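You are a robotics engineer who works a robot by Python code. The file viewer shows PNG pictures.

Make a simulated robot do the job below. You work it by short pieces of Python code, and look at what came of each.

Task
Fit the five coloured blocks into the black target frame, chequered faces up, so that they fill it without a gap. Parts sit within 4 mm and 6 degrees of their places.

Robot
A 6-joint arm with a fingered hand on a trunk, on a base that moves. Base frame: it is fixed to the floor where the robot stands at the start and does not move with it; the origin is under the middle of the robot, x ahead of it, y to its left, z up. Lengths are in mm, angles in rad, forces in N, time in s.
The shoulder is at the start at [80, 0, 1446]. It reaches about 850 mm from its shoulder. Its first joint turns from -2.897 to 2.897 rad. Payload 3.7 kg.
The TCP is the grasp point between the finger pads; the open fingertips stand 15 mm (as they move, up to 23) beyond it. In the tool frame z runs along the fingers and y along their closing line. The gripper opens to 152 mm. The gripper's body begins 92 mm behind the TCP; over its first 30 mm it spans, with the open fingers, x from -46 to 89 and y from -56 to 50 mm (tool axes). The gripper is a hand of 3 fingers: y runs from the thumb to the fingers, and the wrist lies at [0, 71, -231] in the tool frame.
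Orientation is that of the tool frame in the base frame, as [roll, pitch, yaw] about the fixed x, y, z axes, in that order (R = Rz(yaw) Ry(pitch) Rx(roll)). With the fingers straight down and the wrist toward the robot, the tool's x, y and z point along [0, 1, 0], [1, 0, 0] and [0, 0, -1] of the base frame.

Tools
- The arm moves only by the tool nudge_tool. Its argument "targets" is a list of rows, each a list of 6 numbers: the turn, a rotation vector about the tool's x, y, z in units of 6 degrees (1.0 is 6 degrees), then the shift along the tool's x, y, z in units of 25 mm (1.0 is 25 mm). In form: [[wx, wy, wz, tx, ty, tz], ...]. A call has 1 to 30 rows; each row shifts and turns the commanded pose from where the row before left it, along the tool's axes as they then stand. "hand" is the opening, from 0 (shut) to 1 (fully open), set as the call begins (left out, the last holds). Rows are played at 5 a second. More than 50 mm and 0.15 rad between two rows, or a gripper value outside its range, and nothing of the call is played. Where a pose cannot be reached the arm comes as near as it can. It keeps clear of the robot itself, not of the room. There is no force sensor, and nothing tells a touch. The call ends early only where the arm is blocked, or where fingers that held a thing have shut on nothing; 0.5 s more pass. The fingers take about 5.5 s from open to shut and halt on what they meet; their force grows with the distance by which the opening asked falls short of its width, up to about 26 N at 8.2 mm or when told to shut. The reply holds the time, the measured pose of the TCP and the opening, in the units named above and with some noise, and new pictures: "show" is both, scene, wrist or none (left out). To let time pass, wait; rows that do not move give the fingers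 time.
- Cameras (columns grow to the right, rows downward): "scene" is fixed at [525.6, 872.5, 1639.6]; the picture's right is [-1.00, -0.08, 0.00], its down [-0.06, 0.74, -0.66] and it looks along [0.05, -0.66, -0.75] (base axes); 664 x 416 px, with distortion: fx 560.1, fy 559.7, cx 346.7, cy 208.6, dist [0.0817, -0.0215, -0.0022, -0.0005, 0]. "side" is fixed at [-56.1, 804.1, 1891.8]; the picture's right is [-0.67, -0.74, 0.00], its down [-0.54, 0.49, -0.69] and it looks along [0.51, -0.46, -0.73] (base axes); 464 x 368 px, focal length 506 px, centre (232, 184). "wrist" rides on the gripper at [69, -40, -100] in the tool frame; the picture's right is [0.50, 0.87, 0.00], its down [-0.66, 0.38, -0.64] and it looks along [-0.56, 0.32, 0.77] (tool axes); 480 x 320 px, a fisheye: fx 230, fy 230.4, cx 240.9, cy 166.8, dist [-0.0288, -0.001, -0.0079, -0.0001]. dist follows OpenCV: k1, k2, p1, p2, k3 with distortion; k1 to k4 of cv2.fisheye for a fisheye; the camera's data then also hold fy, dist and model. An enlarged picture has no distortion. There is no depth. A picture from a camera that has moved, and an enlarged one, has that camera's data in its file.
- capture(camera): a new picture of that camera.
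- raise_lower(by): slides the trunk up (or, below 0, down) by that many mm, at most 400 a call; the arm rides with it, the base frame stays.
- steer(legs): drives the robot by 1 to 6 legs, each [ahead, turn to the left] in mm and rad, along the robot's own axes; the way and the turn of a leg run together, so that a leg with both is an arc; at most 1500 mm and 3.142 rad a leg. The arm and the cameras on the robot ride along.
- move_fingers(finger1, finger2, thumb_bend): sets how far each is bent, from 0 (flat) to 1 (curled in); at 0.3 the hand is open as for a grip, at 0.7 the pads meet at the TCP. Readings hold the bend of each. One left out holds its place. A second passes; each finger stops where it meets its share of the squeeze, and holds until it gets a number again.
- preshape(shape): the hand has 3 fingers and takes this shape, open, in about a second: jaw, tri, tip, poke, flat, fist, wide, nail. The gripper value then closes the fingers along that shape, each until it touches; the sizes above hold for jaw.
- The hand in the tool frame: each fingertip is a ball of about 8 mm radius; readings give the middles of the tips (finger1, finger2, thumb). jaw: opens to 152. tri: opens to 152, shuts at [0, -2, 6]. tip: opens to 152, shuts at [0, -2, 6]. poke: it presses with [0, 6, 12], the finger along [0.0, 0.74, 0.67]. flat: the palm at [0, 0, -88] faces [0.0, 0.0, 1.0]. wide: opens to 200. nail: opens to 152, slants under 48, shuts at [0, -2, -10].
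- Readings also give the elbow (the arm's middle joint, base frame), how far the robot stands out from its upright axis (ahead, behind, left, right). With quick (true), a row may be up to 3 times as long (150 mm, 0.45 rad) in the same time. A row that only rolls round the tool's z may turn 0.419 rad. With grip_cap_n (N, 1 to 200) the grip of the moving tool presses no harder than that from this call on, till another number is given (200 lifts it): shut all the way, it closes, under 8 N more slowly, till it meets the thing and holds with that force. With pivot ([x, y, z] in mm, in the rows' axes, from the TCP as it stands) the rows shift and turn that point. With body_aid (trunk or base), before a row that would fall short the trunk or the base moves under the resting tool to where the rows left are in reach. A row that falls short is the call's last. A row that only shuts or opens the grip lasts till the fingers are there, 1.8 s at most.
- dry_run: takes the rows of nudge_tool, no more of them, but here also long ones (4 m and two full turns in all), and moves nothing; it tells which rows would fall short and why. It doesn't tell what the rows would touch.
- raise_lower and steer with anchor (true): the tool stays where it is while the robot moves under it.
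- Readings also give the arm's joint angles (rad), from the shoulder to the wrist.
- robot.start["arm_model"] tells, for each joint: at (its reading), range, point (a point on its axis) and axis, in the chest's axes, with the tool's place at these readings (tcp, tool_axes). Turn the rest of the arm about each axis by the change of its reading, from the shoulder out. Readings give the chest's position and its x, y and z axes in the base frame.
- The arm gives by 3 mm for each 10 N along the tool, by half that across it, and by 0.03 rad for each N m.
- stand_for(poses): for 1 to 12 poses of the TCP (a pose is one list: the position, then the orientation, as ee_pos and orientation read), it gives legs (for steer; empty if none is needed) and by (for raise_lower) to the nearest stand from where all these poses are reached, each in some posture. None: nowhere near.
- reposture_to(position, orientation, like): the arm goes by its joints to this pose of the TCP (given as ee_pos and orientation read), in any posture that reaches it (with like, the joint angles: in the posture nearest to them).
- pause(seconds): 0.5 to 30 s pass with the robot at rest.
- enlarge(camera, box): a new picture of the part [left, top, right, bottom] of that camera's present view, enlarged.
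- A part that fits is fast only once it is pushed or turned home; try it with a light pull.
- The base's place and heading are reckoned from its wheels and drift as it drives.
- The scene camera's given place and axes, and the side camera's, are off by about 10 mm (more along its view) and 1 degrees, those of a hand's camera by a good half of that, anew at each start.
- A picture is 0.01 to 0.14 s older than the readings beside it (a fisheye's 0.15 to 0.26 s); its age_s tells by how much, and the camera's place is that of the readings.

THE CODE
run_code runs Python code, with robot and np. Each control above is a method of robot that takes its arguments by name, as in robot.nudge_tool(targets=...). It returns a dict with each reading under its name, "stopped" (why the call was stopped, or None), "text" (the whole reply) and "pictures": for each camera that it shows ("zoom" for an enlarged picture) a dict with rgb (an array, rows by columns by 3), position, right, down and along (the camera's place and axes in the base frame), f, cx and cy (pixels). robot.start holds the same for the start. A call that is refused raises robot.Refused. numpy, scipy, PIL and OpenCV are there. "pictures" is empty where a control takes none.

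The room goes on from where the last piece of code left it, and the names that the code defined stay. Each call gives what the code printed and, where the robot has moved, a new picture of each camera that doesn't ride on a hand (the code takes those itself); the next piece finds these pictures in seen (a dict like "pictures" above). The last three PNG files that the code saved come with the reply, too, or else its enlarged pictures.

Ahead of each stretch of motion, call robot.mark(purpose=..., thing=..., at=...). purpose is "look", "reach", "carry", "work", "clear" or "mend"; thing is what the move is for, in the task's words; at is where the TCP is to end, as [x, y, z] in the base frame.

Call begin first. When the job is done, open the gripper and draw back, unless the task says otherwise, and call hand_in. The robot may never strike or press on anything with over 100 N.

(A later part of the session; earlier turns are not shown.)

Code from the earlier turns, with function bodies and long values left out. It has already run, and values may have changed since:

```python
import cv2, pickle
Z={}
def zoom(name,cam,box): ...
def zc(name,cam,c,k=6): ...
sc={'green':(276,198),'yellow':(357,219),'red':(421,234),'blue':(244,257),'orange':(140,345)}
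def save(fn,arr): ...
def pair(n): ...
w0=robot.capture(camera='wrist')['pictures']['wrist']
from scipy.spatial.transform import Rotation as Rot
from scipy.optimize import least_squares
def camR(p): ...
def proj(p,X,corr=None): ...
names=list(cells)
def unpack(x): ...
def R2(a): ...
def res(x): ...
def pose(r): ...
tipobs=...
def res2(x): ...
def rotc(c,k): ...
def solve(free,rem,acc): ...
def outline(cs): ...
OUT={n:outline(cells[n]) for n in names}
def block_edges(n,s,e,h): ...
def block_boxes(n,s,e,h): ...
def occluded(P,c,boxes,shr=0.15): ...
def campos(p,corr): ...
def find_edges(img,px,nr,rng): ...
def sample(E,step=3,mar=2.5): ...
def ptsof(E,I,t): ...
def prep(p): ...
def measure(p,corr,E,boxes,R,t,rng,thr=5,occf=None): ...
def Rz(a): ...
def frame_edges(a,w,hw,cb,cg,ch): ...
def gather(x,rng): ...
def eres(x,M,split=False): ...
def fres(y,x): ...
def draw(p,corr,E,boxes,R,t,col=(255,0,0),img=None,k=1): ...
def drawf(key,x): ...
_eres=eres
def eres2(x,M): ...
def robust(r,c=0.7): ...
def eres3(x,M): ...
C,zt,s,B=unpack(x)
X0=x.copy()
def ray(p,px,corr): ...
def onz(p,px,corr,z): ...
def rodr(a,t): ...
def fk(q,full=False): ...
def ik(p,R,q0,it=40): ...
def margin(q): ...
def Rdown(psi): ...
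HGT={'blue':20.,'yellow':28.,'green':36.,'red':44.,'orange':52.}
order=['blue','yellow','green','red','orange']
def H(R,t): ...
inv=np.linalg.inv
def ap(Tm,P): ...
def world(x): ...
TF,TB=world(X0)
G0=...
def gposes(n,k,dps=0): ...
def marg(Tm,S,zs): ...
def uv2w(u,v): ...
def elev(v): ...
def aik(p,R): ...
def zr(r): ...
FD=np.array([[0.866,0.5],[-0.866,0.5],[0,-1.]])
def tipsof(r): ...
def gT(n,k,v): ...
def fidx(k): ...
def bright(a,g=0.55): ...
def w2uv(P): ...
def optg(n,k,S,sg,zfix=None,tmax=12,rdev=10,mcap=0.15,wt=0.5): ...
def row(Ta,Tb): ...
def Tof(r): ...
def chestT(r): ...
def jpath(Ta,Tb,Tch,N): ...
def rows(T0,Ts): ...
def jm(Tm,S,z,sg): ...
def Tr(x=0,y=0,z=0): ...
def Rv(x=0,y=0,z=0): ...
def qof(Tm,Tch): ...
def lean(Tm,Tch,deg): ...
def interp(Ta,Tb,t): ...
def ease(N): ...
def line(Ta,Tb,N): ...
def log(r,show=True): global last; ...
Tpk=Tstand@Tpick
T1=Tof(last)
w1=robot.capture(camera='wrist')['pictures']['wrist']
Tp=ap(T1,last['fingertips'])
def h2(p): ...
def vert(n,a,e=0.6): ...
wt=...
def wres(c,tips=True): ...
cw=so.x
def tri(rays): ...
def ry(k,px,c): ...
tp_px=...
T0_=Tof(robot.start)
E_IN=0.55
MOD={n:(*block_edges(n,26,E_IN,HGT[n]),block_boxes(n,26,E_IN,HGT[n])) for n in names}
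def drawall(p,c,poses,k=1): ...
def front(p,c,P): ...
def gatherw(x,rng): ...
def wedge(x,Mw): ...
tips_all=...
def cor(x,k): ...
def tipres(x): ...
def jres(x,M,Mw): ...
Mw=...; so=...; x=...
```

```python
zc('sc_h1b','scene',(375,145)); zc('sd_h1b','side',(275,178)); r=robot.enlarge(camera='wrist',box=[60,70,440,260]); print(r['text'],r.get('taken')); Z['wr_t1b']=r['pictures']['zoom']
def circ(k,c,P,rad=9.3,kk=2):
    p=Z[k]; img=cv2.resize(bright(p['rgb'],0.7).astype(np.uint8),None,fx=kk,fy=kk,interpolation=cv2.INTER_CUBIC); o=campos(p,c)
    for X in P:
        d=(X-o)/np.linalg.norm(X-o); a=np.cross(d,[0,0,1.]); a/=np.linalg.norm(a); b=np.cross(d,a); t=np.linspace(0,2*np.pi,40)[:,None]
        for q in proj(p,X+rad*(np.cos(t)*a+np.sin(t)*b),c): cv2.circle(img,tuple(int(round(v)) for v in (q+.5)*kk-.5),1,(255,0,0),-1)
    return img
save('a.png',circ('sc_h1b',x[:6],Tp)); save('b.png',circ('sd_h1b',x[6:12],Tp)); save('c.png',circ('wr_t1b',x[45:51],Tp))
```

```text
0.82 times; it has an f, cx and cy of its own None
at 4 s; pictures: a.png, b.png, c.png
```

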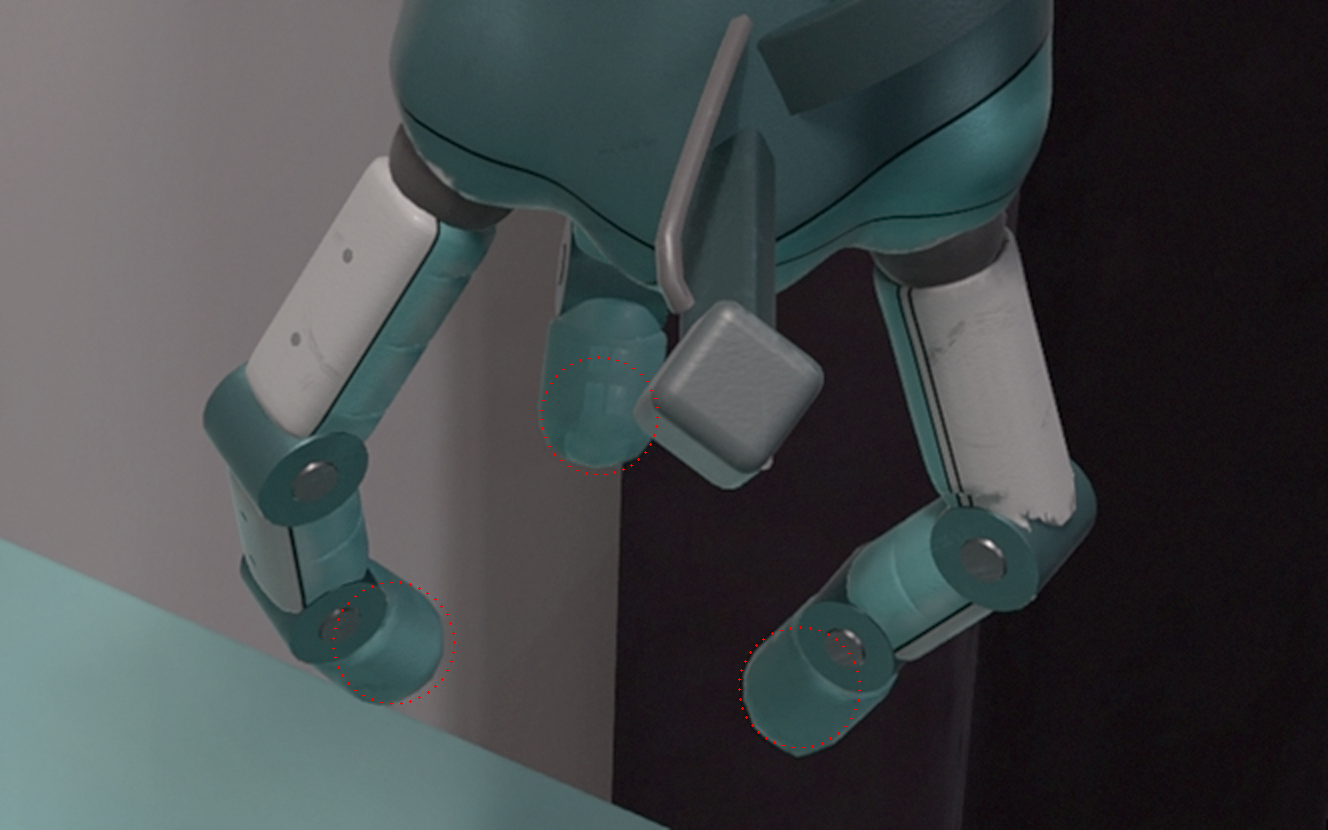

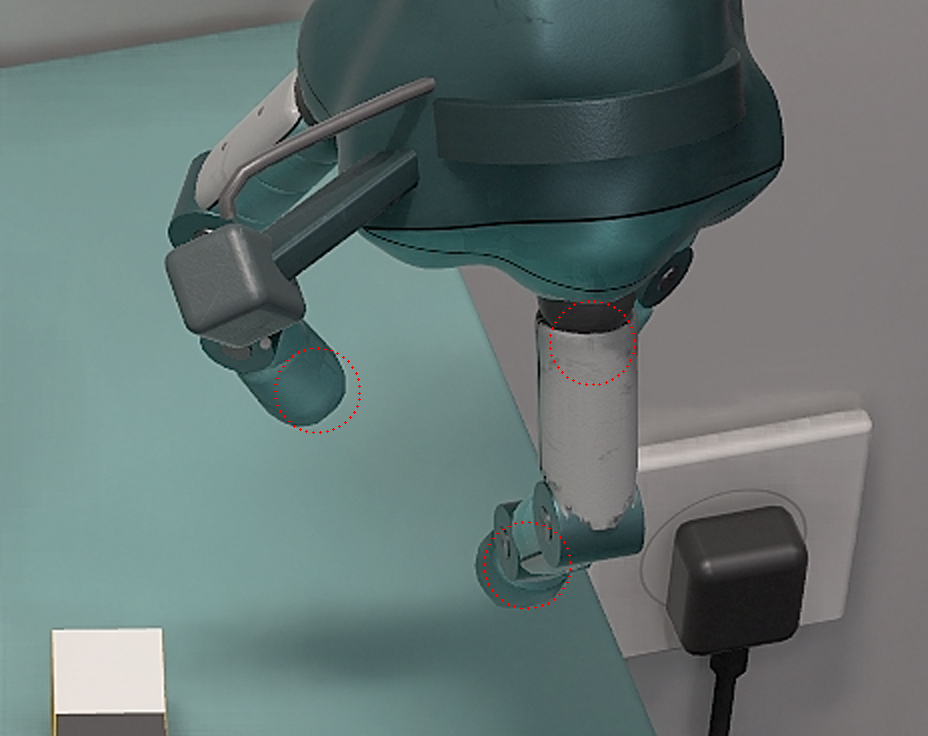

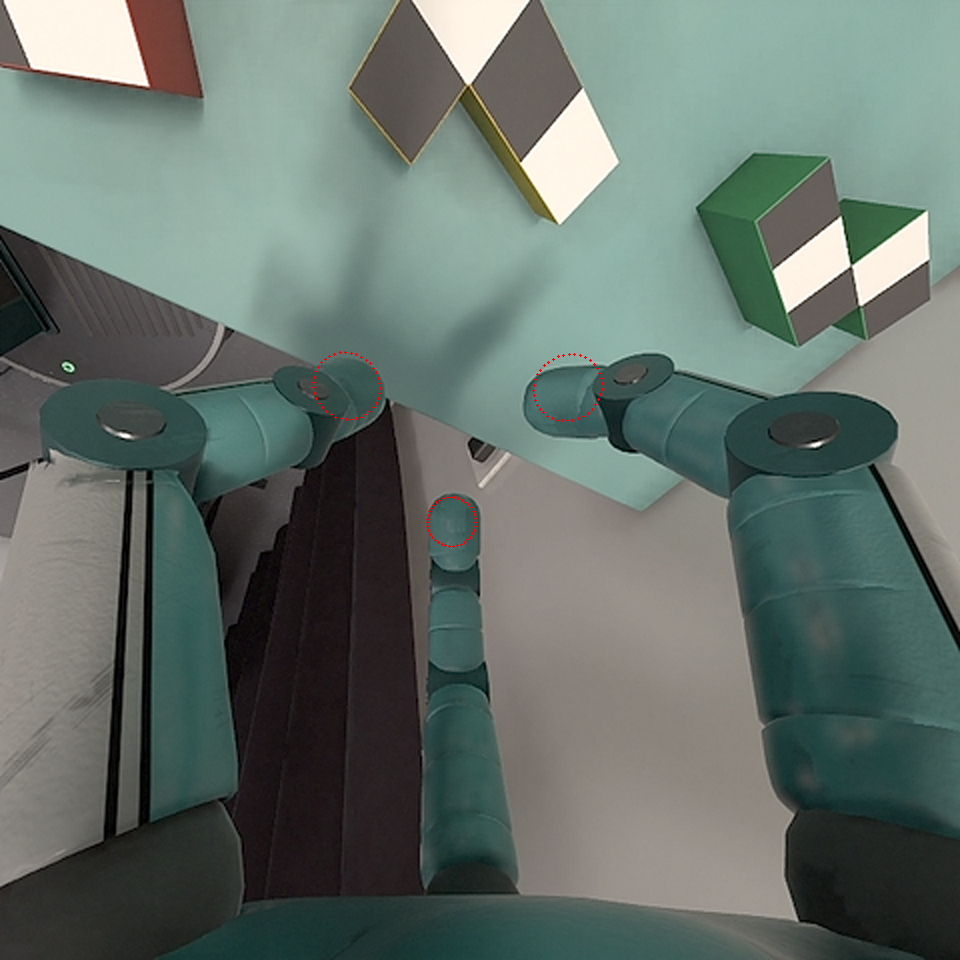

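```python
log(robot.pause(seconds=0.5))
T1b=Tof(last); Tpb=ap(T1b,last['fingertips'])
zc('sc_h1c','scene',(375,145)); zc('sd_h1c','side',(275,178)); zoom('wr_t1c','wrist',[60,70,440,260])
print(ap(inv(T1b),Z['wr_t1c']['position']))
save('a.png',circ('sc_h1c',x[:6],Tpb,kk=1)); save('b.png',circ('sd_h1c',x[6:12],Tpb,kk=1)); save('c.png',circ('wr_t1c',x[45:51],Tpb))
```

```text
time_s: 4.1
ee_pos: [550.5, 109.2, 953.5]
orientation: [3.005, -0.029, 1.087]
grip_width: 58.6
shape: jaw
bend: [0.55, 0.55, 0.55]
fingertips: [[31.6, 17.8, 5.7], [-32.1, 18.7, 5.7], [-0.1, -36.9, 5.2]]
joint angles: [-0.169, 0.714, 0.0, 0.799, 0.375, -1.936, 0.705]
elbow: [326.6, 42.6, 1241.0]
trunk travel left (down, up): [-838.0, 2.0]
robot x, y, heading: [-2.2, -0.8, -0.002]
stands out: [635.0, 268.0, 304.0, 304.0]
chest position: [0.4, 0.5, 1477.7]
chest axes: [[1.0, 0.0, 0.0], [0.0, 1.0, -0.0001], [0.0, 0.0001, 1.0]]
[  68.447  -39.025 -100.606]
at 4 s; pictures: scene, side, a.png, b.png, c.png
```

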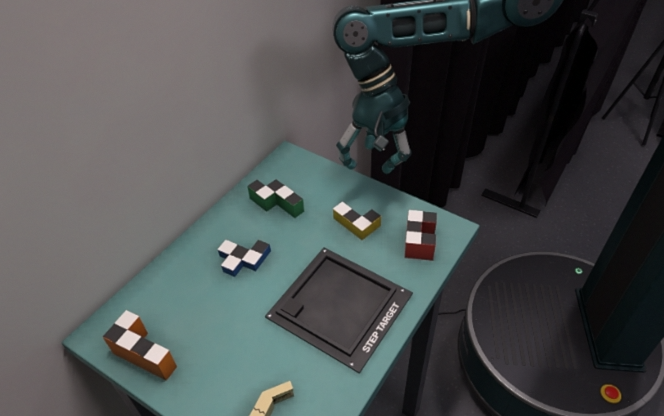

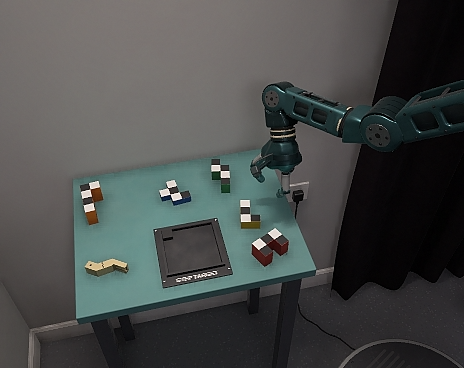

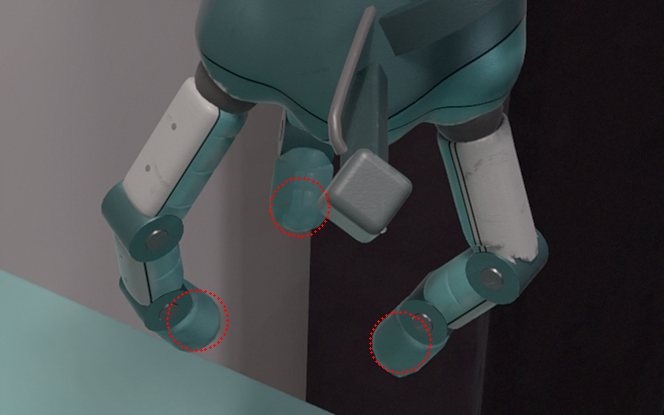

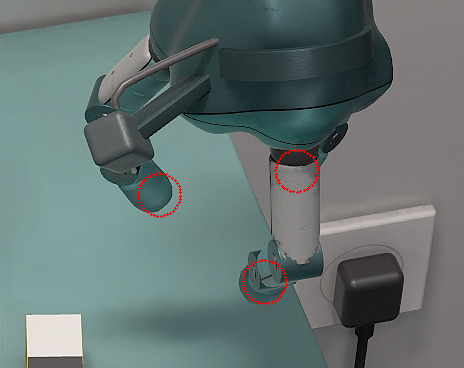

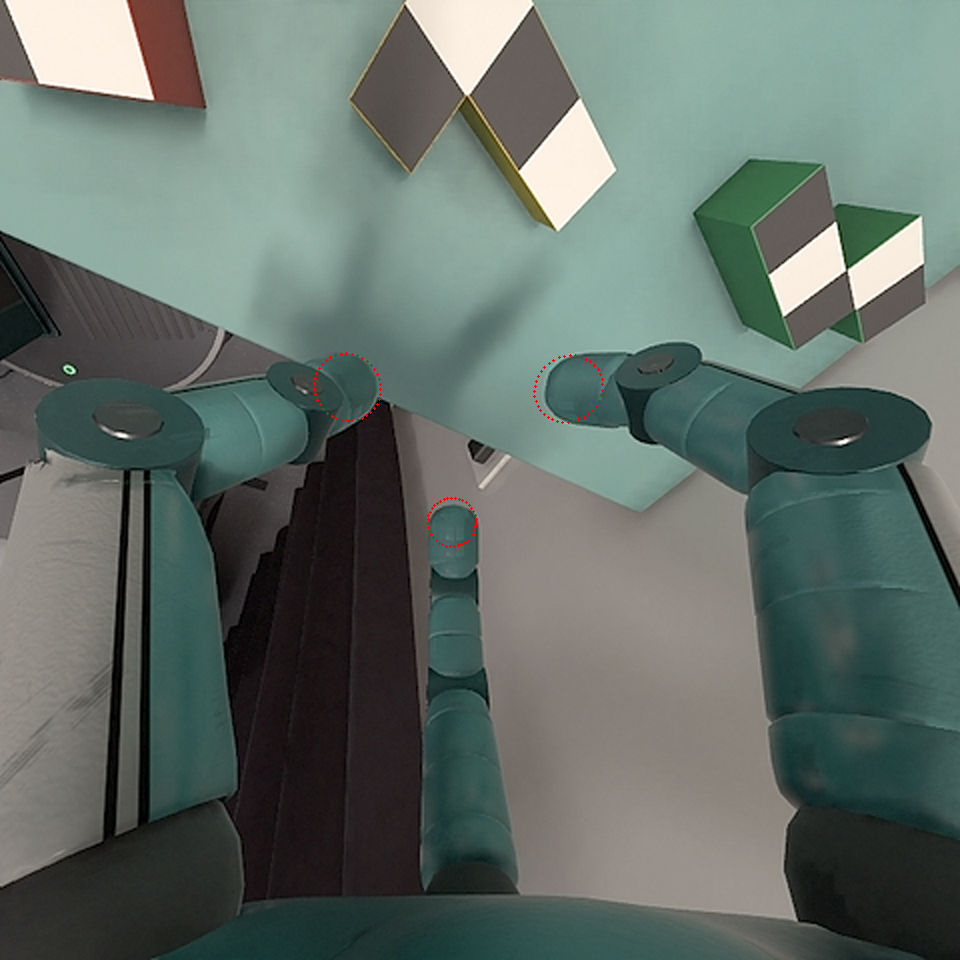

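```python
zoom('wr_t1','wrist',[160,70,350,220]); zoom('wr_g1','wrist',[345,10,460,115]); zoom('wr_y1','wrist',[210,0,340,50]); zoom('wr_r1','wrist',[50,0,200,60])
wobs=[('wr_t1c','green',{(2,0,0):(694,214),(1,0,0):(749,160),(1,0,1):(823,164),(0,2,1):(922,215),(2,3,1):(794,349),(1,4,1):(861,341)}),
('wr_t1c','yellow',{(0,3,1):(616,169),(1,3,1):(557,231),(1,1,1):(466,95),(2,1,1):(410,173),(2,0,1):(350,99)}),('wr_t1c','red',{(3,2,0):(206,108)})]
TF,TB=world(x)
so=least_squares(wres,np.zeros(6),args=(False,),x_scale='jac'); print(so.x,so.fun); x[45:51]=so.x
save('c.png',circ('wr_t1',x[45:51],Tpb,8.5))
```

```text
[ 0.014 -0.005  0.007 -7.885  3.     9.098] [-0.944 -0.982  0.063 -0.914  0.37  -0.083 -0.864  0.093  0.093  0.538  0.679  0.871 -0.3    0.587  0.121  0.176  0.553 -0.698  0.388  0.178 -0.445
  0.091  0.196  0.284]
at 4 s; pictures: c.png
```

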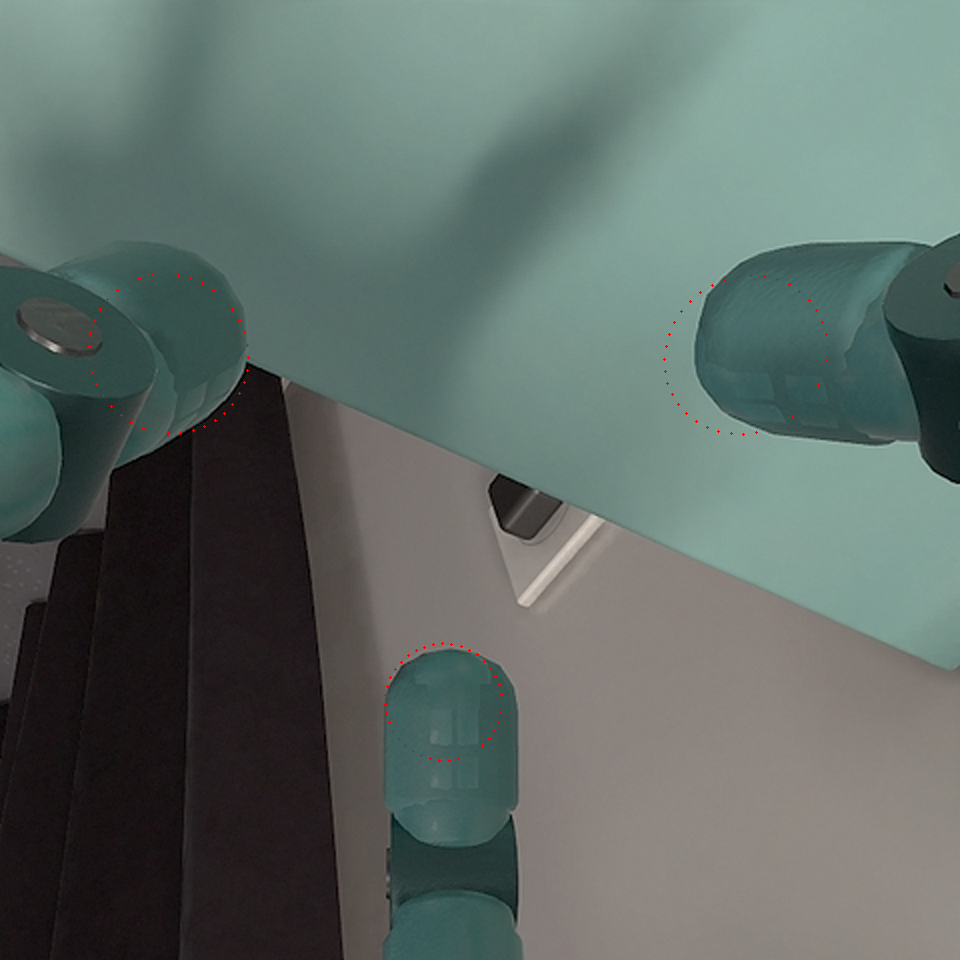

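```python
wt=[('wr_t1',Tpb[0],h2((780,344))),('wr_t1',Tpb[1],h2((452,711))),('wr_t1',Tpb[2],h2((158,332)))]+wt[3:]
tips_all=tipobs+[('sc_h1',Tpb[0],(193,323)),('sc_h1',Tpb[1],(299,206)),('sc_h1',Tpb[2],(399,348)),('sd_h1',Tpb[0],(152,192)),('sd_h1',Tpb[2],(259,283))]+wt
for rng in(6,3,2):
    M=gather(x,2); Mw=gatherw(x,rng); so=least_squares(jres,x,args=(M,Mw),x_scale='jac'); x=so.x
print(x[:14],x[45:],x[34:45]); print(tipres(x).ravel()); print([np.std(r) for r in wedge(x,Mw)]); print(x[14:34].reshape(5,4))
X1=x.copy(); TF,TB=world(x); zt=x[12]; hv=x[36]+np.pi/2
def drive(p,legs,N=30):
    p=np.array(p,float); o=[p.copy()]
    for L,a in legs:
        for _ in range(N):
            p[:2]+=L/N*np.array([np.cos(p[2]+a/N/2),np.sin(p[2]+a/N/2)]); p[2]+=a/N; o.append(p.copy())
    return np.array(o)
goal=np.r_[uv2w(88,-357),hv]
def legsof(v): a2=goal[2]-v[0]; return [[0,v[0]],[v[1],0],[abs(a2)*85,a2]]
v=least_squares(lambda v:drive([0,0,0],legsof(v))[-1,:2]-goal[:2],[1.3,400]).x; legs=legsof(v); print(legs)
Pd=drive([0,0,0],legs); U=w2uv(Pd[:,:2])
print('leg clearance',min(np.linalg.norm(U-c,axis=1).min() for c in([237,-88],[282,-88]))-268, 'min v',U[:,1].min())
Hd=np.array([R2(p[2])@[550,109]+p[:2] for p in Pd]); print(w2uv(Hd)[::6])
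```

```text
[ -0.015   0.009  -0.005   0.853  -3.626  -9.61   -0.009   0.01    0.004   8.769  -0.416   7.69  850.222  25.936] [ 0.01  -0.006  0.008 -8.308  4.34  14.499] [589.996 363.748  -2.064  65.806   5.867   5.074   9.779   0.559  39.871  64.5    11.806]
[ 0.211 -0.58  -0.3   -0.204 -0.961 -0.181 -2.203 -0.218  0.966 -0.543  0.254  0.474  0.388 -1.316  0.857  0.872  0.092 -0.555 -1.967 -0.926 -0.837
 -1.653  0.415  0.247  2.11   1.449 -0.097 -0.836  0.172  0.891]
[np.float64(0.3288999571713847), np.float64(0.5749284463083751), np.float64(0.29250228197439276), np.float64(0.5759804702495734)]
[[704.558 199.347  -2.26   35.92 ]
 [557.172 224.472  -2.29   27.928]
 [427.942 261.745  -1.629  43.981]
 [748.103 331.749  -1.955  20.086]
 [832.439 515.569  -1.954  51.992]]
[[0, np.float64(1.30049511109813)], [np.float64(418.34870424370473), 0], [np.float64(152.48185420598435), np.float64(-1.7939041671292277)]]
leg clearance 39.50934945136231 min v -442.00167548168304
[[ 243.306   85.431]
 [ 143.999  -20.808]
 [  75.353 -149.013]
 [  41.988 -290.56 ]
 [  46.148 -435.926]
 [  87.552 -575.333]
 [   5.956 -593.846]
 [ -75.64  -612.359]
 [-157.236 -630.872]
 [-238.832 -649.385]
 [-320.428 -667.898]
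 [-398.175 -474.838]
 [-403.182 -266.772]
 [-334.811  -70.197]
 [-201.769   89.855]
 [ -21.     193.   ]]
at 4 s; pictures: none, as the robot has not moved
```

```python
legs=[[float(a),float(b)] for a,b in legs]
log(robot.steer(legs=legs[:2]))
w2=robot.capture(camera='wrist')['pictures']['wrist']
save('a.png',drawall(w2,x[45:51],TB,k=2))
```

```text
time_s: 15.2
ee_pos: [132.1, 891.5, 956.0]
orientation: [3.002, -0.031, 2.386]
grip_width: 58.6
shape: jaw
bend: [0.55, 0.55, 0.55]
fingertips: [[31.6, 17.8, 5.7], [-32.1, 18.7, 5.7], [-0.1, -36.9, 5.2]]
joint angles: [-0.169, 0.71, 0.0, 0.806, 0.375, -1.936, 0.707]
elbow: [134.8, 657.6, 1242.6]
trunk travel left (down, up): [-839.0, 1.0]
robot x, y, heading: [91.0, 330.6, 1.299]
stands out: [634.0, 268.0, 304.0, 304.0]
chest position: [90.9, 330.8, 1479.0]
chest axes: [[0.2654, 0.9641, 0.0003], [-0.9641, 0.2654, -0.0001], [-0.0001, -0.0003, 1.0]]
stopped in leg 2: the robot was blocked (the scanner: something stands in an arm's way); the commanded pose is now the measured one
at 15 s; pictures: scene, side, a.png
```

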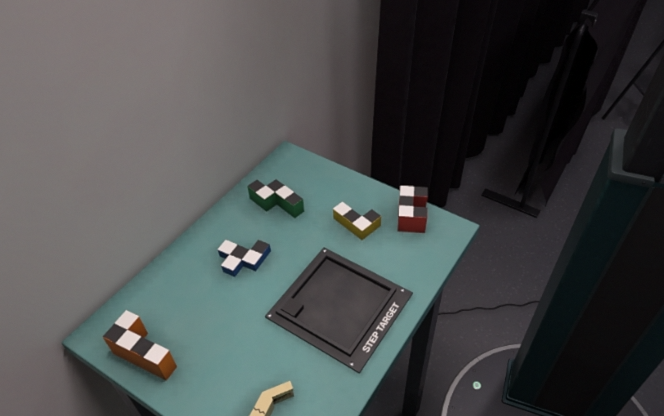

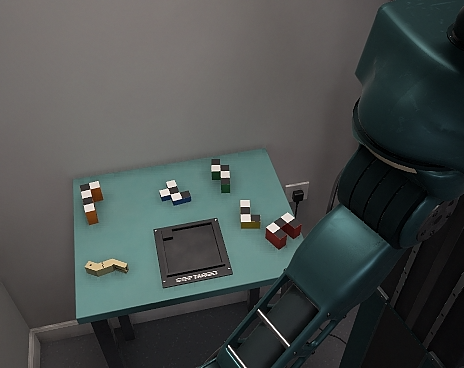

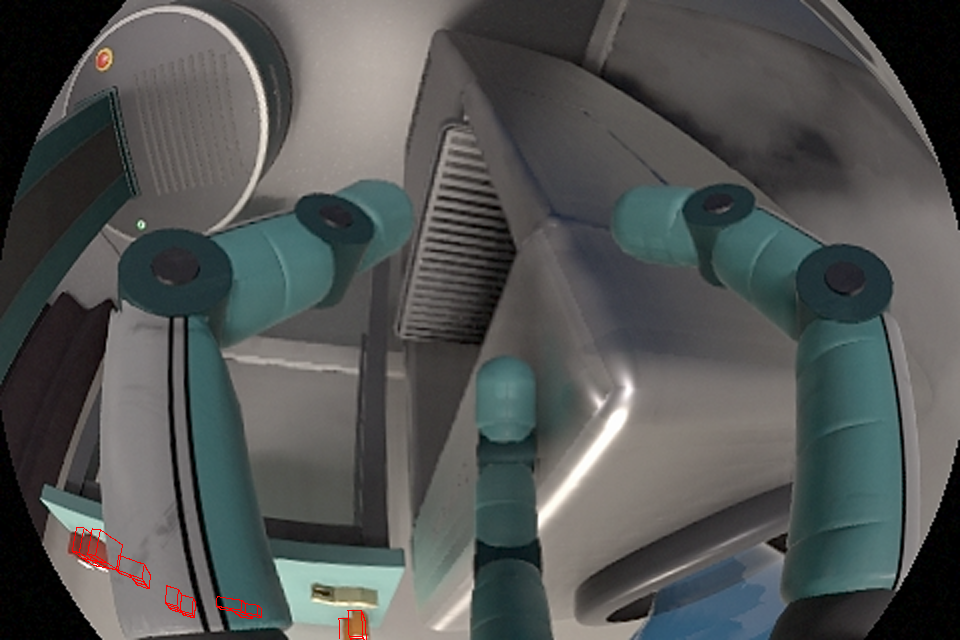

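```python
log(robot.pause(seconds=0.5),False)
zoom('wr_a','wrist',[20,0,460,320]); zoom('wr_b','wrist',[150,0,400,200]); zoom('wr_c','wrist',[100,150,400,320])
print([(Z[k]['f'],Z[k]['cx'],Z[k]['cy']) for k in('wr_a','wr_b','wr_c')],Z['wr_a']['position'])
save('a.png',cv2.resize(Z['wr_a']['rgb'],None,fx=2,fy=2,interpolation=cv2.INTER_CUBIC))
save('b.png',np.hstack([Z['wr_b']['rgb'],Z['wr_c']['rgb']]))
zc('sc_red2','scene',(413,209)); zc('sd_red2','side',(283,231)); save('c.png',pair('red2'))
```

```text
[(111.9, 239.8, 239.8), (276.6, 149.3, 388.2), (236.5, 216.2, 123.6)] [  47.3  897.  1050.3]
at 16 s; pictures: scene, side, a.png, b.png, c.png
```

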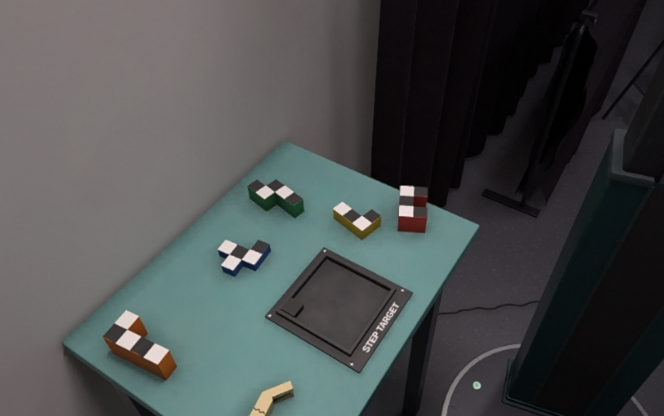

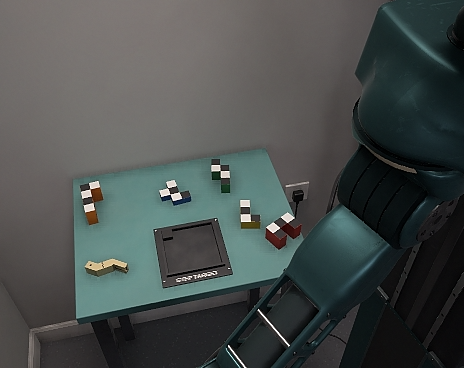

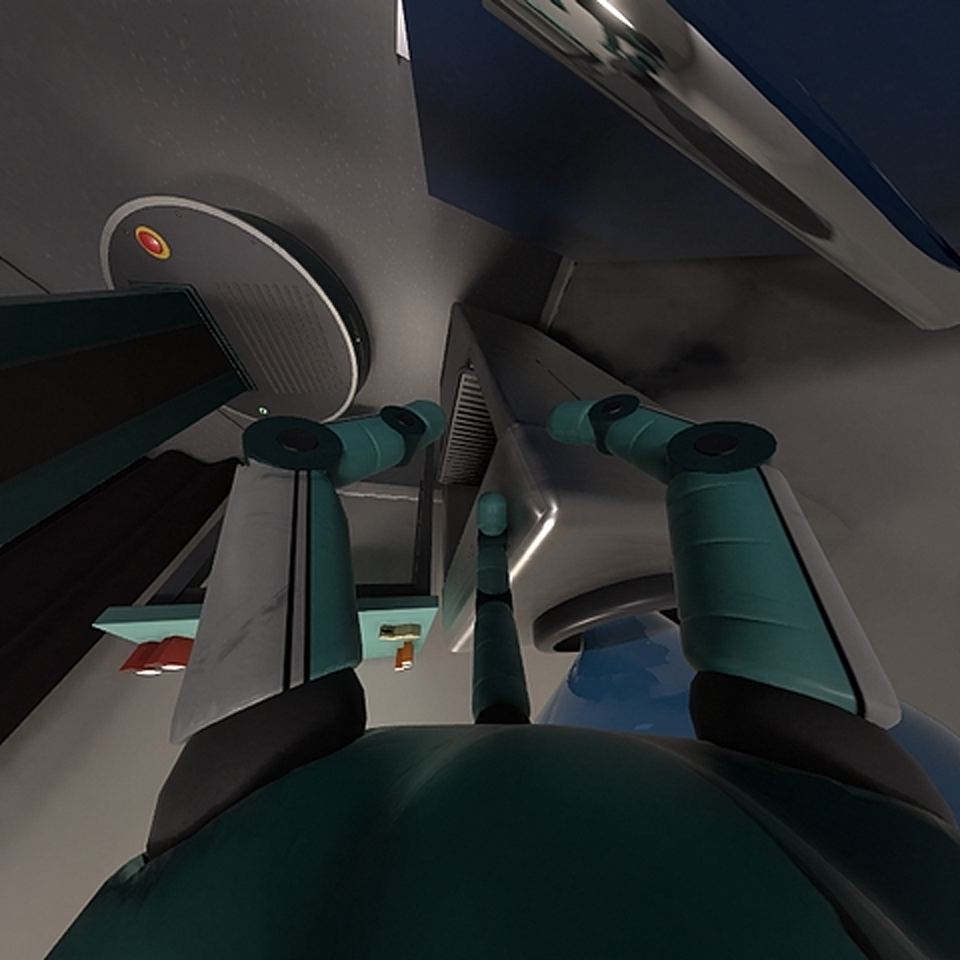

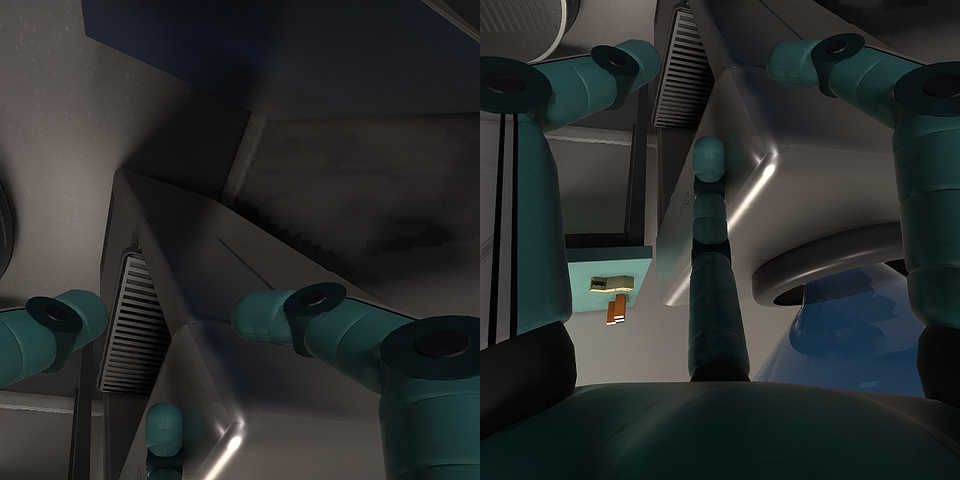

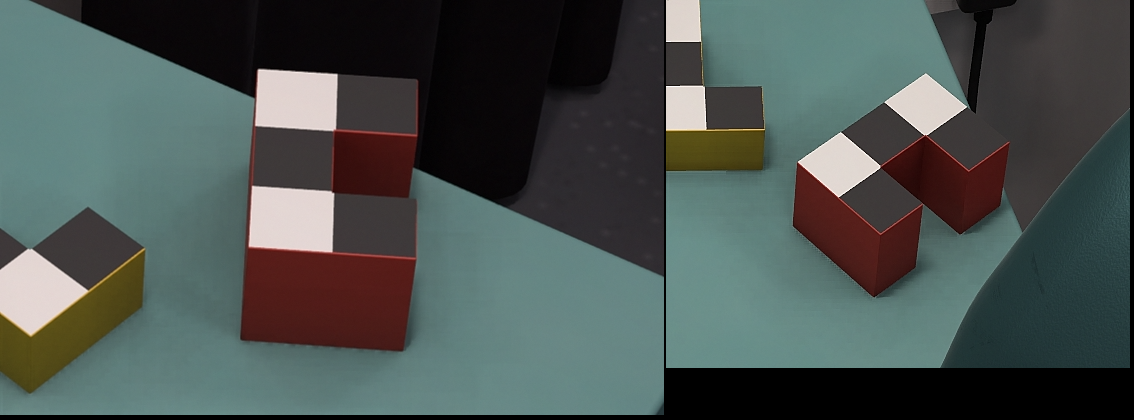

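```python
cw=x[45:51]
Pf=onz(Z['wr_a'],h2([(457,302),(429,193),(563,256),(540,326),(410,60)]),cw,0); print(Pf,w2uv(Pf))
c,d=ray(Z['wr_a'],h2([(552,508),(455,652),(533,635),(512,427)]),cw); print(c,w2uv(c))
for i in(0,3):
    t=(Pf[0,:2]-c[:2])@d[i,:2]/(d[i,:2]@d[i,:2]); print(c+t*d[i],w2uv(c+t*d[i]))
for z in(880,920,960): print(z,w2uv(onz(Z['wr_a'],h2([(552,508),(455,652),(533,635)]),cw,z)).ravel())
rimw=onz(Z['wr_a'],h2([(101,250),(150,197),(250,225),(330,295),(358,375),(335,415)]),cw,245)[:,:2]
print('base',least_squares(lambda c:np.linalg.norm(rimw-c[:2],axis=1)-266,[90,330]).x)
Tn=Tof(last); print('base uv',w2uv(np.array(last['robot x, y, heading'][:2])),'tcp',w2uv(Tn[:3,3]),'wrist',w2uv(ap(Tn,[0,71,-231])), 'knuckles',w2uv(ap(Tn,np.c_[FD*80,[-30]*3])))
print('orange seen',w2uv(onz(Z['wr_a'],h2([(436,604),(93,625)]),cw,zt)))
print(proj(Z['wr_a'],np.array([[*uv2w(-288,-126),zt],[*uv2w(287,-128),zt]]),cw)*2+.5)
```

```text
[[ 155.821  922.646    0.   ]
 [ -97.96   915.001    0.   ]
 [ 119.864 1312.84     0.   ]
 [ 305.355 1226.326    0.   ]
 [-284.931  942.762    0.   ]] [[ -286.595  -647.1  ]
 [ -159.663  -866.99 ]
 [ -613.217  -863.576]
 [ -624.877  -659.234]
 [  -95.558 -1044.807]]
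[  58.337  887.041 1041.52 ] [[-209.066 -716.092]]
[158.216 913.659 971.514] [[-279.815 -640.734]]
[158.386 912.608 886.724] [[-278.969 -640.086]]
880 [-372.299 -542.224 -401.989  206.323 -637.166   76.126]
920 [-331.875 -585.282 -354.212  -22.111 -531.148 -120.065]
960 [-291.451 -628.34  -306.435 -250.545 -425.13  -316.256]
base [ 92.332 331.964]
base uv [[ 265.535 -423.778]] tcp [[-247.929 -653.24 ]] wrist [[-282.876 -636.203]] knuckles [[-299.82  -709.879]
 [-263.923 -576.119]
 [-167.234 -674.299]]
orange seen [[-287.049 -154.932]
 [ 276.101 -131.614]]
[[434.67  608.519]
 [ 85.382 626.162]]
at 16 s; pictures: none, as the robot has not moved
```

```python
def zr(r): return 5.7+0*np.asarray(r,float)
def fit_planar(n,T0,views,rngs=(6,3,2)):
    Tm=T0.copy()
    for rng in rngs:
        Ms=[(p,c,measure(p,c,MOD[n][0],MOD[n][2],Tm[:3,:3],Tm[:3,3],rng)) for p,c in views]
        f=lambda v:np.concatenate([robust(((proj(p,ap(Tm@H(Rz(v[2]/50),[v[0],v[1],0]),ptsof(MOD[n][0],m['I'],m['t'])),c)-m['q'])*m['n']).sum(1)) for p,c,m in Ms])
        so=least_squares(f,np.zeros(3)); v=so.x; Tm=Tm@H(Rz(v[2]/50),[v[0],v[1],0])
    return Tm,np.std(so.fun)
o={(3,2,1):(257,70),(3,0,1):(418,79),(0,0,1):(414,257),(0,2,1):(248,247)}
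v=least_squares(lambda v:(proj(Z['sc_red2'],ap(H(Rz(v[2]),[v[0],v[1],zt]),[vert('red',np.array(a)) for a in o]),x[:6])-list(o.values())).ravel(),[430,200,-1.6]).x
Tred,e=fit_planar('red',H(Rz(v[2]),[v[0],v[1],zt]),[(Z['sc_red2'],x[:6]),(Z['sd_red2'],x[6:12])]); print(Tred,e,TB['red'])
TB['red']=Tred; print(w2uv(ap(Tred,np.c_[OUT['red'][0]*26,np.zeros(8)])).ravel())
for n in order:
    if n!='red':
        zc('t','scene',sc[n]); Tm,e=fit_planar(n,TB[n],[(Z['t'],x[:6])]); print(n,Tm[:3,3]-TB[n][:3,3],e)
for n in G0: G0[n]=(G0[n][0],G0[n][1],{'blue':20,'yellow':28,'green':36,'red':42,'orange':52}[n])
for hd in(50,35,20,0,-20,-35,-50):
    u,v=40-80*np.sin(np.radians(hd)),-325+80*np.cos(np.radians(hd)); o=[]
    for n,k,sg in[('blue',2,1),('yellow',1,1),('green',0,1),('red',2,1),('orange',2,1),('orange',1,-1)]:
        w=optg(n,k,uv2w(u,v),sg,tmax=16).x
        o.append('%s%d %5.2f t%2.0f s%3.0f z%.0f'%(n[0],k,w[10],np.degrees(np.hypot(*w[:2])),np.degrees(w[2]),w[9]*200+1400))
    print('%3d %4d %4d'%(hd,u,v),' | '.join(o))
```

```text
[[ -0.024   1.      0.    441.087]
 [ -1.     -0.024   0.    198.913]
 [  0.      0.      1.    850.222]
 [  0.      0.      0.      1.   ]] 0.36205539087802585 [[ -0.058   0.998   0.    427.942]
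 [ -0.998  -0.058  -0.    261.745]
 [ -0.      0.      1.    850.222]
 [  0.      0.      0.      1.   ]]
[215.703 -53.077 238.885 -41.304 227.112 -18.122 250.294  -6.35  262.067 -29.532 285.249 -17.759 261.704  28.605 192.158  -6.713]
blue [-0.021  0.017  0.   ] 0.30865498662091573
yellow [-0.137  0.103  0.   ] 0.3390200071439294
green [0.037 0.208 0.   ] 0.36565232926563085
orange [-0.046  0.1    0.   ] 0.3648521462105689
 50  -21 -273 b2  0.07 t 8 s -3 z1430 | y1 -0.10 t 3 s-12 z1476 | g0  0.15 t16 s -9 z1464 | r2  0.15 t13 s -8 z1476 | o2  0.12 t16 s -1 z1417 | o1  0.05 t16 s -8 z1476
 35   -5 -259 b2  0.10 t 8 s -3 z1447 | y1 -0.08 t 3 s-12 z1476 | g0  0.15 t10 s-11 z1471 | r2  0.15 t15 s -8 z1476 | o2  0.15 t16 s -1 z1423 | o1  0.10 t16 s -8 z1476
 20   12 -249 b2  0.11 t 8 s -3 z1457 | y1 -0.03 t 3 s-12 z1476 | g0  0.15 t 7 s -9 z1476 | r2  0.15 t15 s -8 z1476 | o2  0.15 t16 s -1 z1422 | o1  0.15 t15 s -8 z1476
  0   40 -245 b2  0.13 t 8 s -3 z1460 | y1  0.04 t 3 s-12 z1476 | g0  0.15 t 4 s -6 z1476 | r2  0.15 t14 s -8 z1476 | o2  0.13 t16 s -1 z1409 | o1  0.15 t10 s -8 z1476
-20   67 -249 b2  0.13 t 8 s -3 z1449 | y1  0.13 t 3 s-12 z1476 | g0  0.15 t 2 s -4 z1469 | r2  0.15 t12 s -8 z1476 | o2  0.06 t16 s -1 z1384 | o1  0.15 t 8 s -6 z1476
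-35   85 -259 b2  0.11 t 7 s -3 z1433 | y1  0.15 t 3 s -8 z1476 | g0  0.15 t 1 s -3 z1457 | r2  0.15 t 9 s -8 z1476 | o2 -0.01 t16 s -1 z1358 | o1  0.15 t15 s -1 z1470
-50  101 -273 b2  0.09 t 7 s -3 z1409 | y1  0.15 t 3 s -5 z1476 | g0  0.15 t 1 s -3 z1443 | r2  0.15 t 7 s -7 z1476 | o2 -0.09 t16 s  1 z1326 | o1  0.11 t15 s  0 z1449
at 16 s; pictures: 100_zoom.png, 101_zoom.png, 102_zoom.png
```

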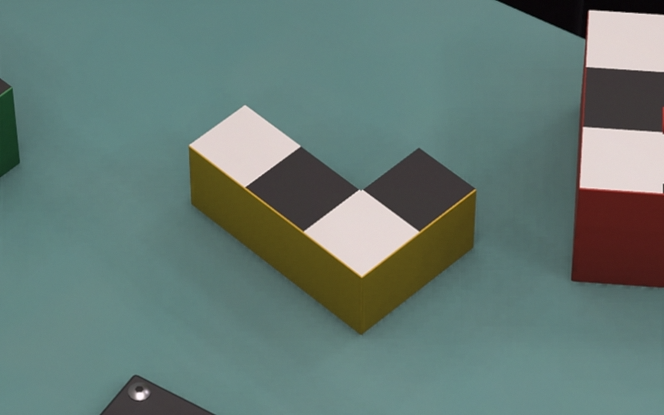

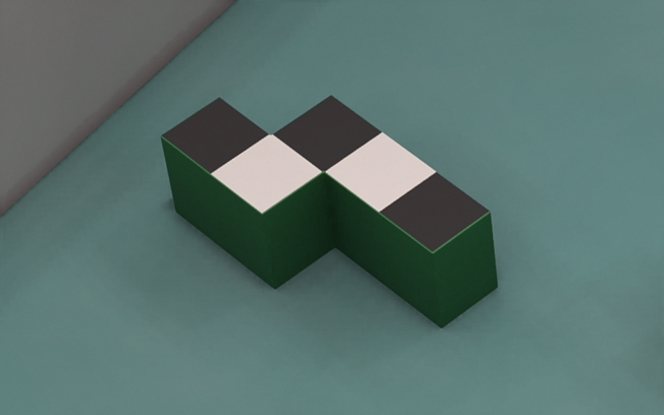

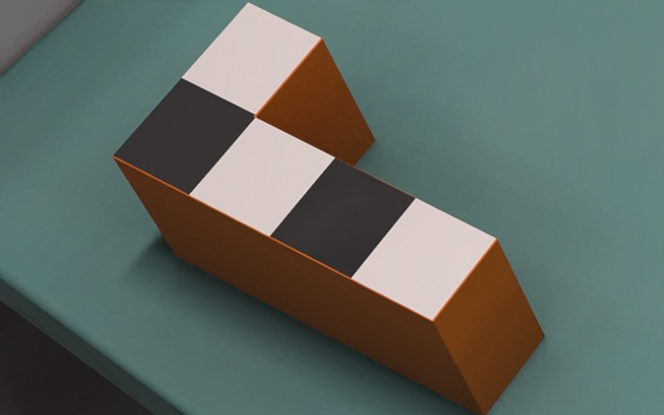

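```python
b0=np.array(last['robot x, y, heading'],float); Tch=chestT(last); Tn=Tof(last); Ml=inv(Tch)@Tn
SW=-66
Msw=Tr(79.9)@Rv(z=SW)@Tr(-79.9)@Ml
def handpts(Tm): return np.vstack([ap(Tm,np.c_[FD*80,[-30]*3]),ap(Tm,np.c_[FD*37,[6]*3]),ap(Tm,[[0,71,-231],[75,-43,-105]])]),np.array([12]*3+[10]*3+[50,15])
def cool(Tm):
    P,rad=handpts(Tm); U=w2uv(P); dx=np.maximum(U[:,0]+283,0); dy=np.maximum(np.maximum(-643-U[:,1],U[:,1]+320),0); return (np.hypot(dx,dy)-rad).min()
def Tb(p,z=1479): return H(Rz(p[2]),[p[0],p[1],z])
b1=drive(b0,[[-115,0]])[-1]
print('back',[round(cool(Tb(p)@Ml)) for p in drive(b0,[[-115,0]],6)])
print('swing',[round(cool(Tb(b1)@Tr(79.9)@Rv(z=a)@Tr(-79.9)@Ml)) for a in np.linspace(0,SW,12)])
goal=np.r_[uv2w(42,-326),hv+np.radians(42)]
lg=lambda v:[[v[0],0],[v[1],goal[2]-b1[2]]]
v=least_squares(lambda v:drive(b1,lg(v))[-1,:2]-goal[:2],[100,300]).x; legs=[[float(a),float(b)] for a,b in lg(v)]; print(legs)
Pd=drive(b1,legs,10); U=w2uv(Pd[:,:2])
print('leg clearance',min(np.linalg.norm(U-c,axis=1).min() for c in([237,-88],[282,-88]))-268)
print([round(cool(Tb(p)@Msw)) for p in Pd]); print(w2uv(np.array([(Tb(p)@Msw)[:3,3] for p in Pd]))[::2].round().tolist())
Ts=[Tch@Tr(79.9)@Rv(z=SW*t)@Tr(-79.9)@Ml for t in ease(18)]; print(robot.dry_run(targets=rows(Tn,Ts))['text'])
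```

```text
back [-50, -31, -12, 6, 25, 44, 62]
swing [62, 45, 32, 24, 16, 15, 19, 39, 81, 106, 147, 196]
[[64.7418796358933, 0.0], [299.8409014155188, -1.0593707701934791]]
leg clearance 39.727227850415886
[196, 190, 185, 180, 174, 169, 164, 159, 154, 149, 144, 185, 230, 276, 313, 352, 392, 432, 472, 511, 550]
[[-71.0, -104.0], [-83.0, -107.0], [-96.0, -110.0], [-109.0, -113.0], [-121.0, -116.0], [-134.0, -119.0], [-121.0, -38.0], [-92.0, 39.0], [-48.0, 107.0], [10.0, 165.0], [79.0, 209.0]]
every row is in reach
fingertips at the last pose, as now bent (base frame): [[590.0, 611.0, 954.0], [569.0, 550.0, 952.0], [528.0, 599.0, 945.0]]
at 16 s; pictures: scene, side
```

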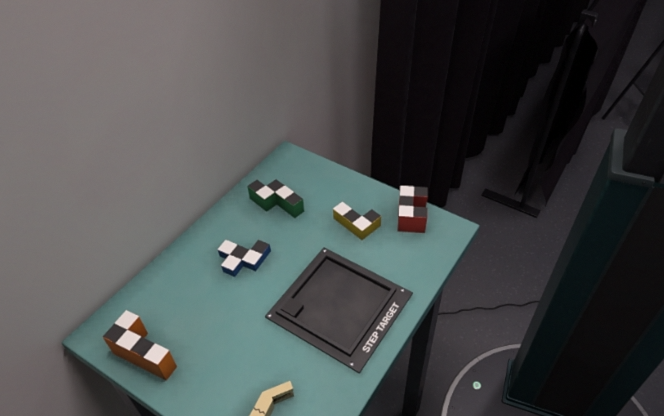

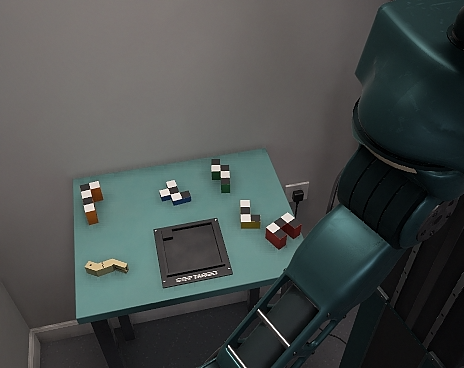

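```python
SW=-57; Msw=Tr(79.9)@Rv(z=SW)@Tr(-79.9)@Ml
b1=drive(b0,[[-135,0]])[-1]
robot.mark(purpose='mend',thing='blue block',at=[float(v) for v in (Tb(b1)@Msw)[:3,3]])
log(robot.steer(legs=[[-135,0]]))
if not last['stopped']:
    Tch=chestT(last); Tn=Tof(last); Ml=inv(Tch)@Tn
    Ts=[Tch@Tr(79.9)@Rv(z=SW*t)@Tr(-79.9)@Ml for t in ease(16)]
    log(robot.nudge_tool(targets=rows(Tn,Ts)+[[0]*6]))
    zoom('wr_a','wrist',[20,0,460,320]); save('a.png',drawall(Z['wr_a'],cw,TB,k=2))
```

```text
time_s: 17.6
ee_pos: [95.6, 761.8, 954.4]
orientation: [3.003, -0.03, 2.39]
grip_width: 57.9
shape: jaw
bend: [0.55, 0.54, 0.55]
fingertips: [[31.6, 17.8, 5.7], [-33.0, 18.8, 6.6], [-0.1, -36.9, 5.2]]
joint angles: [-0.169, 0.712, 0.0, 0.803, 0.375, -1.936, 0.703]
elbow: [101.5, 527.1, 1242.4]
trunk travel left (down, up): [-839.0, 1.0]
robot x, y, heading: [55.0, 199.6, 1.302]
stands out: [635.0, 268.0, 304.0, 304.0]
chest position: [55.8, 204.0, 1477.9]
chest axes: [[0.264, 0.9645, -0.0005], [-0.9645, 0.264, 0.0], [0.0001, 0.0005, 1.0]]
time_s: 21.5
ee_pos: [491.0, 527.4, 954.2]
orientation: [3.0, -0.026, 1.396]
grip_width: 57.9
shape: jaw
bend: [0.55, 0.54, 0.55]
fingertips: [[31.6, 17.8, 5.7], [-33.0, 18.8, 6.6], [-0.1, -36.9, 5.2]]
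joint angles: [0.824, 0.707, 0.0, 0.813, 0.375, -1.941, 0.71]
elbow: [297.8, 390.2, 1238.8]
joints allow a turn about the tool's z of: [2.269, -3.665]
trunk travel left (down, up): [-839.0, 1.0]
robot x, y, heading: [55.0, 199.7, 1.302]
stands out: [515.0, 268.0, 304.0, 435.0]
chest position: [55.8, 203.6, 1477.9]
chest axes: [[0.264, 0.9645, -0.0002], [-0.9645, 0.264, 0.0], [0.0, 0.0002, 1.0]]
at 21 s; pictures: scene, side, a.png
```

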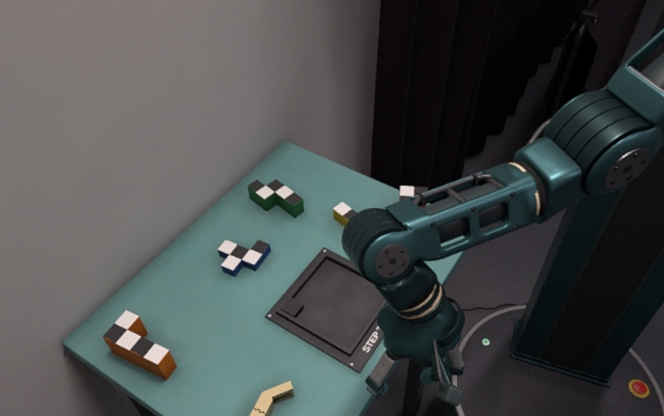

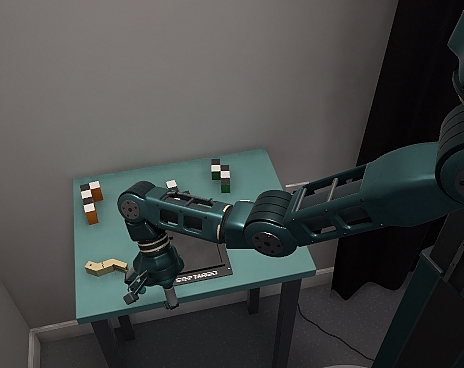

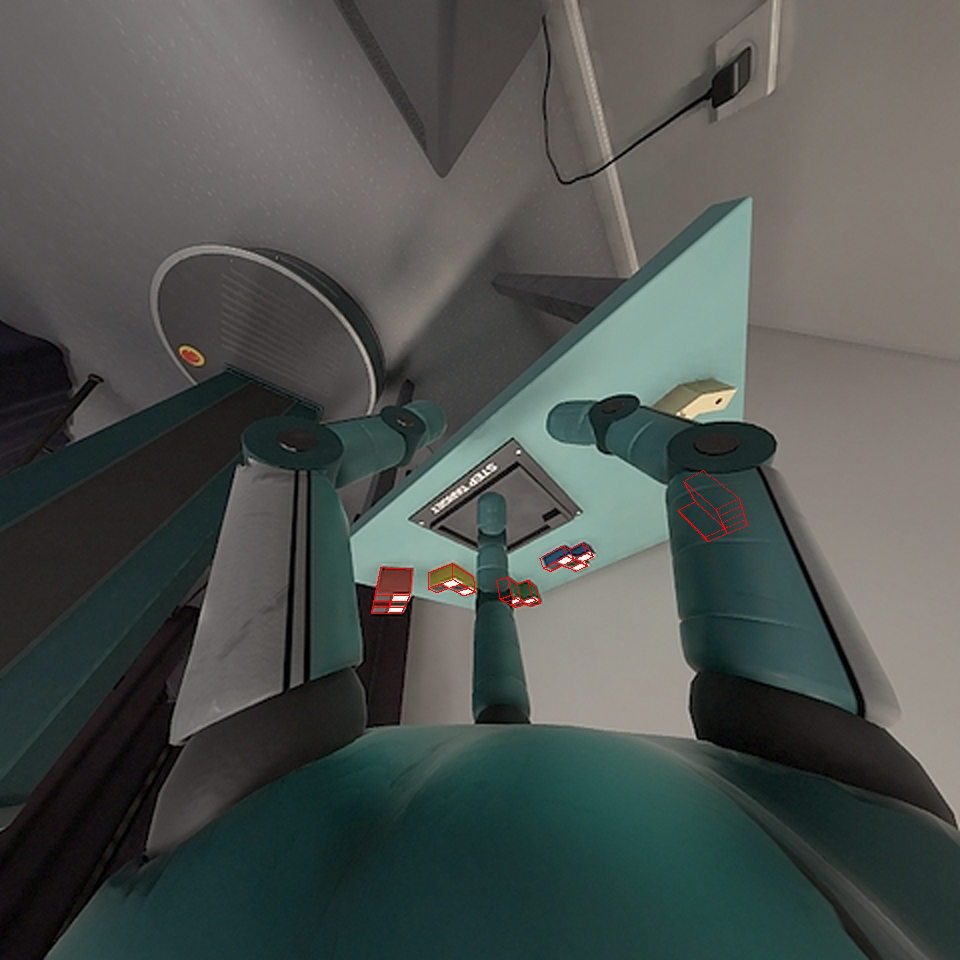

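```python
OB=w2uv(onz(Z['wr_a'],h2([(444,178),(491,285),(496,273),(404,380),(415,383)]),cw,0)); print(OB)
b1=np.r_[last['chest position'][:2],last['robot x, y, heading'][2]]; Msw=inv(chestT(last))@Tof(last)
v=least_squares(lambda v:drive(b1,lg(v))[-1,:2]-goal[:2],[100,300]).x; legs=[[float(a),float(b)] for a,b in lg(v)]; print(legs)
Pd=drive(b1,legs,10); U=w2uv(Pd[:,:2])
cl=[np.linalg.norm(U-c,axis=1).min()-268 for c in list(OB)+[[237,-88],[282,-88]]]; print('clearance',np.array(cl))
cc=[round(cool(Tb(p)@Msw)) for p in Pd]; print(cc); print(w2uv(np.array([(Tb(p)@Msw)[:3,3] for p in Pd]))[::2].round().tolist())
if min(cl)>28 and min(cc)>45:
    robot.mark(purpose='reach',thing='blue block',at=[float(v) for v in Tpk[:3,3]])
    log(robot.steer(legs=legs))
```

```text
[[-277.679 -345.077]
 [-234.567  -81.298]
 [-267.629  -94.002]
 [ 250.285  -93.732]
 [ 226.905  -53.557]]
[[80.58460726943333, 0.0], [300.80672183246764, -1.0623707701934793]]
clearance [ 52.136 101.171 118.789  44.029  61.299  39.728  55.885]
[141, 133, 126, 118, 110, 103, 96, 88, 81, 74, 67, 106, 154, 205, 251, 294, 338, 383, 427, 471, 515]
[[-97.0, -165.0], [-113.0, -168.0], [-129.0, -172.0], [-144.0, -175.0], [-160.0, -179.0], [-176.0, -183.0], [-176.0, -91.0], [-157.0, -2.0], [-119.0, 81.0], [-65.0, 155.0], [4.0, 215.0]]
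time_s: 25.7
ee_pos: [778.3, 262.5, 954.6]
orientation: [3.002, -0.028, 0.332]
grip_width: 57.9
shape: jaw
bend: [0.55, 0.54, 0.55]
fingertips: [[31.6, 17.8, 5.7], [-33.0, 18.8, 6.6], [-0.1, -36.9, 5.2]]
joint angles: [0.822, 0.707, 0.0, 0.812, 0.377, -1.939, 0.709]
elbow: [566.8, 366.8, 1243.6]
trunk travel left (down, up): [-839.0, 1.0]
robot x, y, heading: [278.2, 482.7, 0.24]
stands out: [516.0, 268.0, 304.0, 435.0]
chest position: [282.2, 485.0, 1477.2]
chest axes: [[0.971, 0.2391, -0.0006], [-0.2391, 0.971, 0.0002], [0.0006, -0.0001, 1.0]]
at 26 s; pictures: scene, side
```

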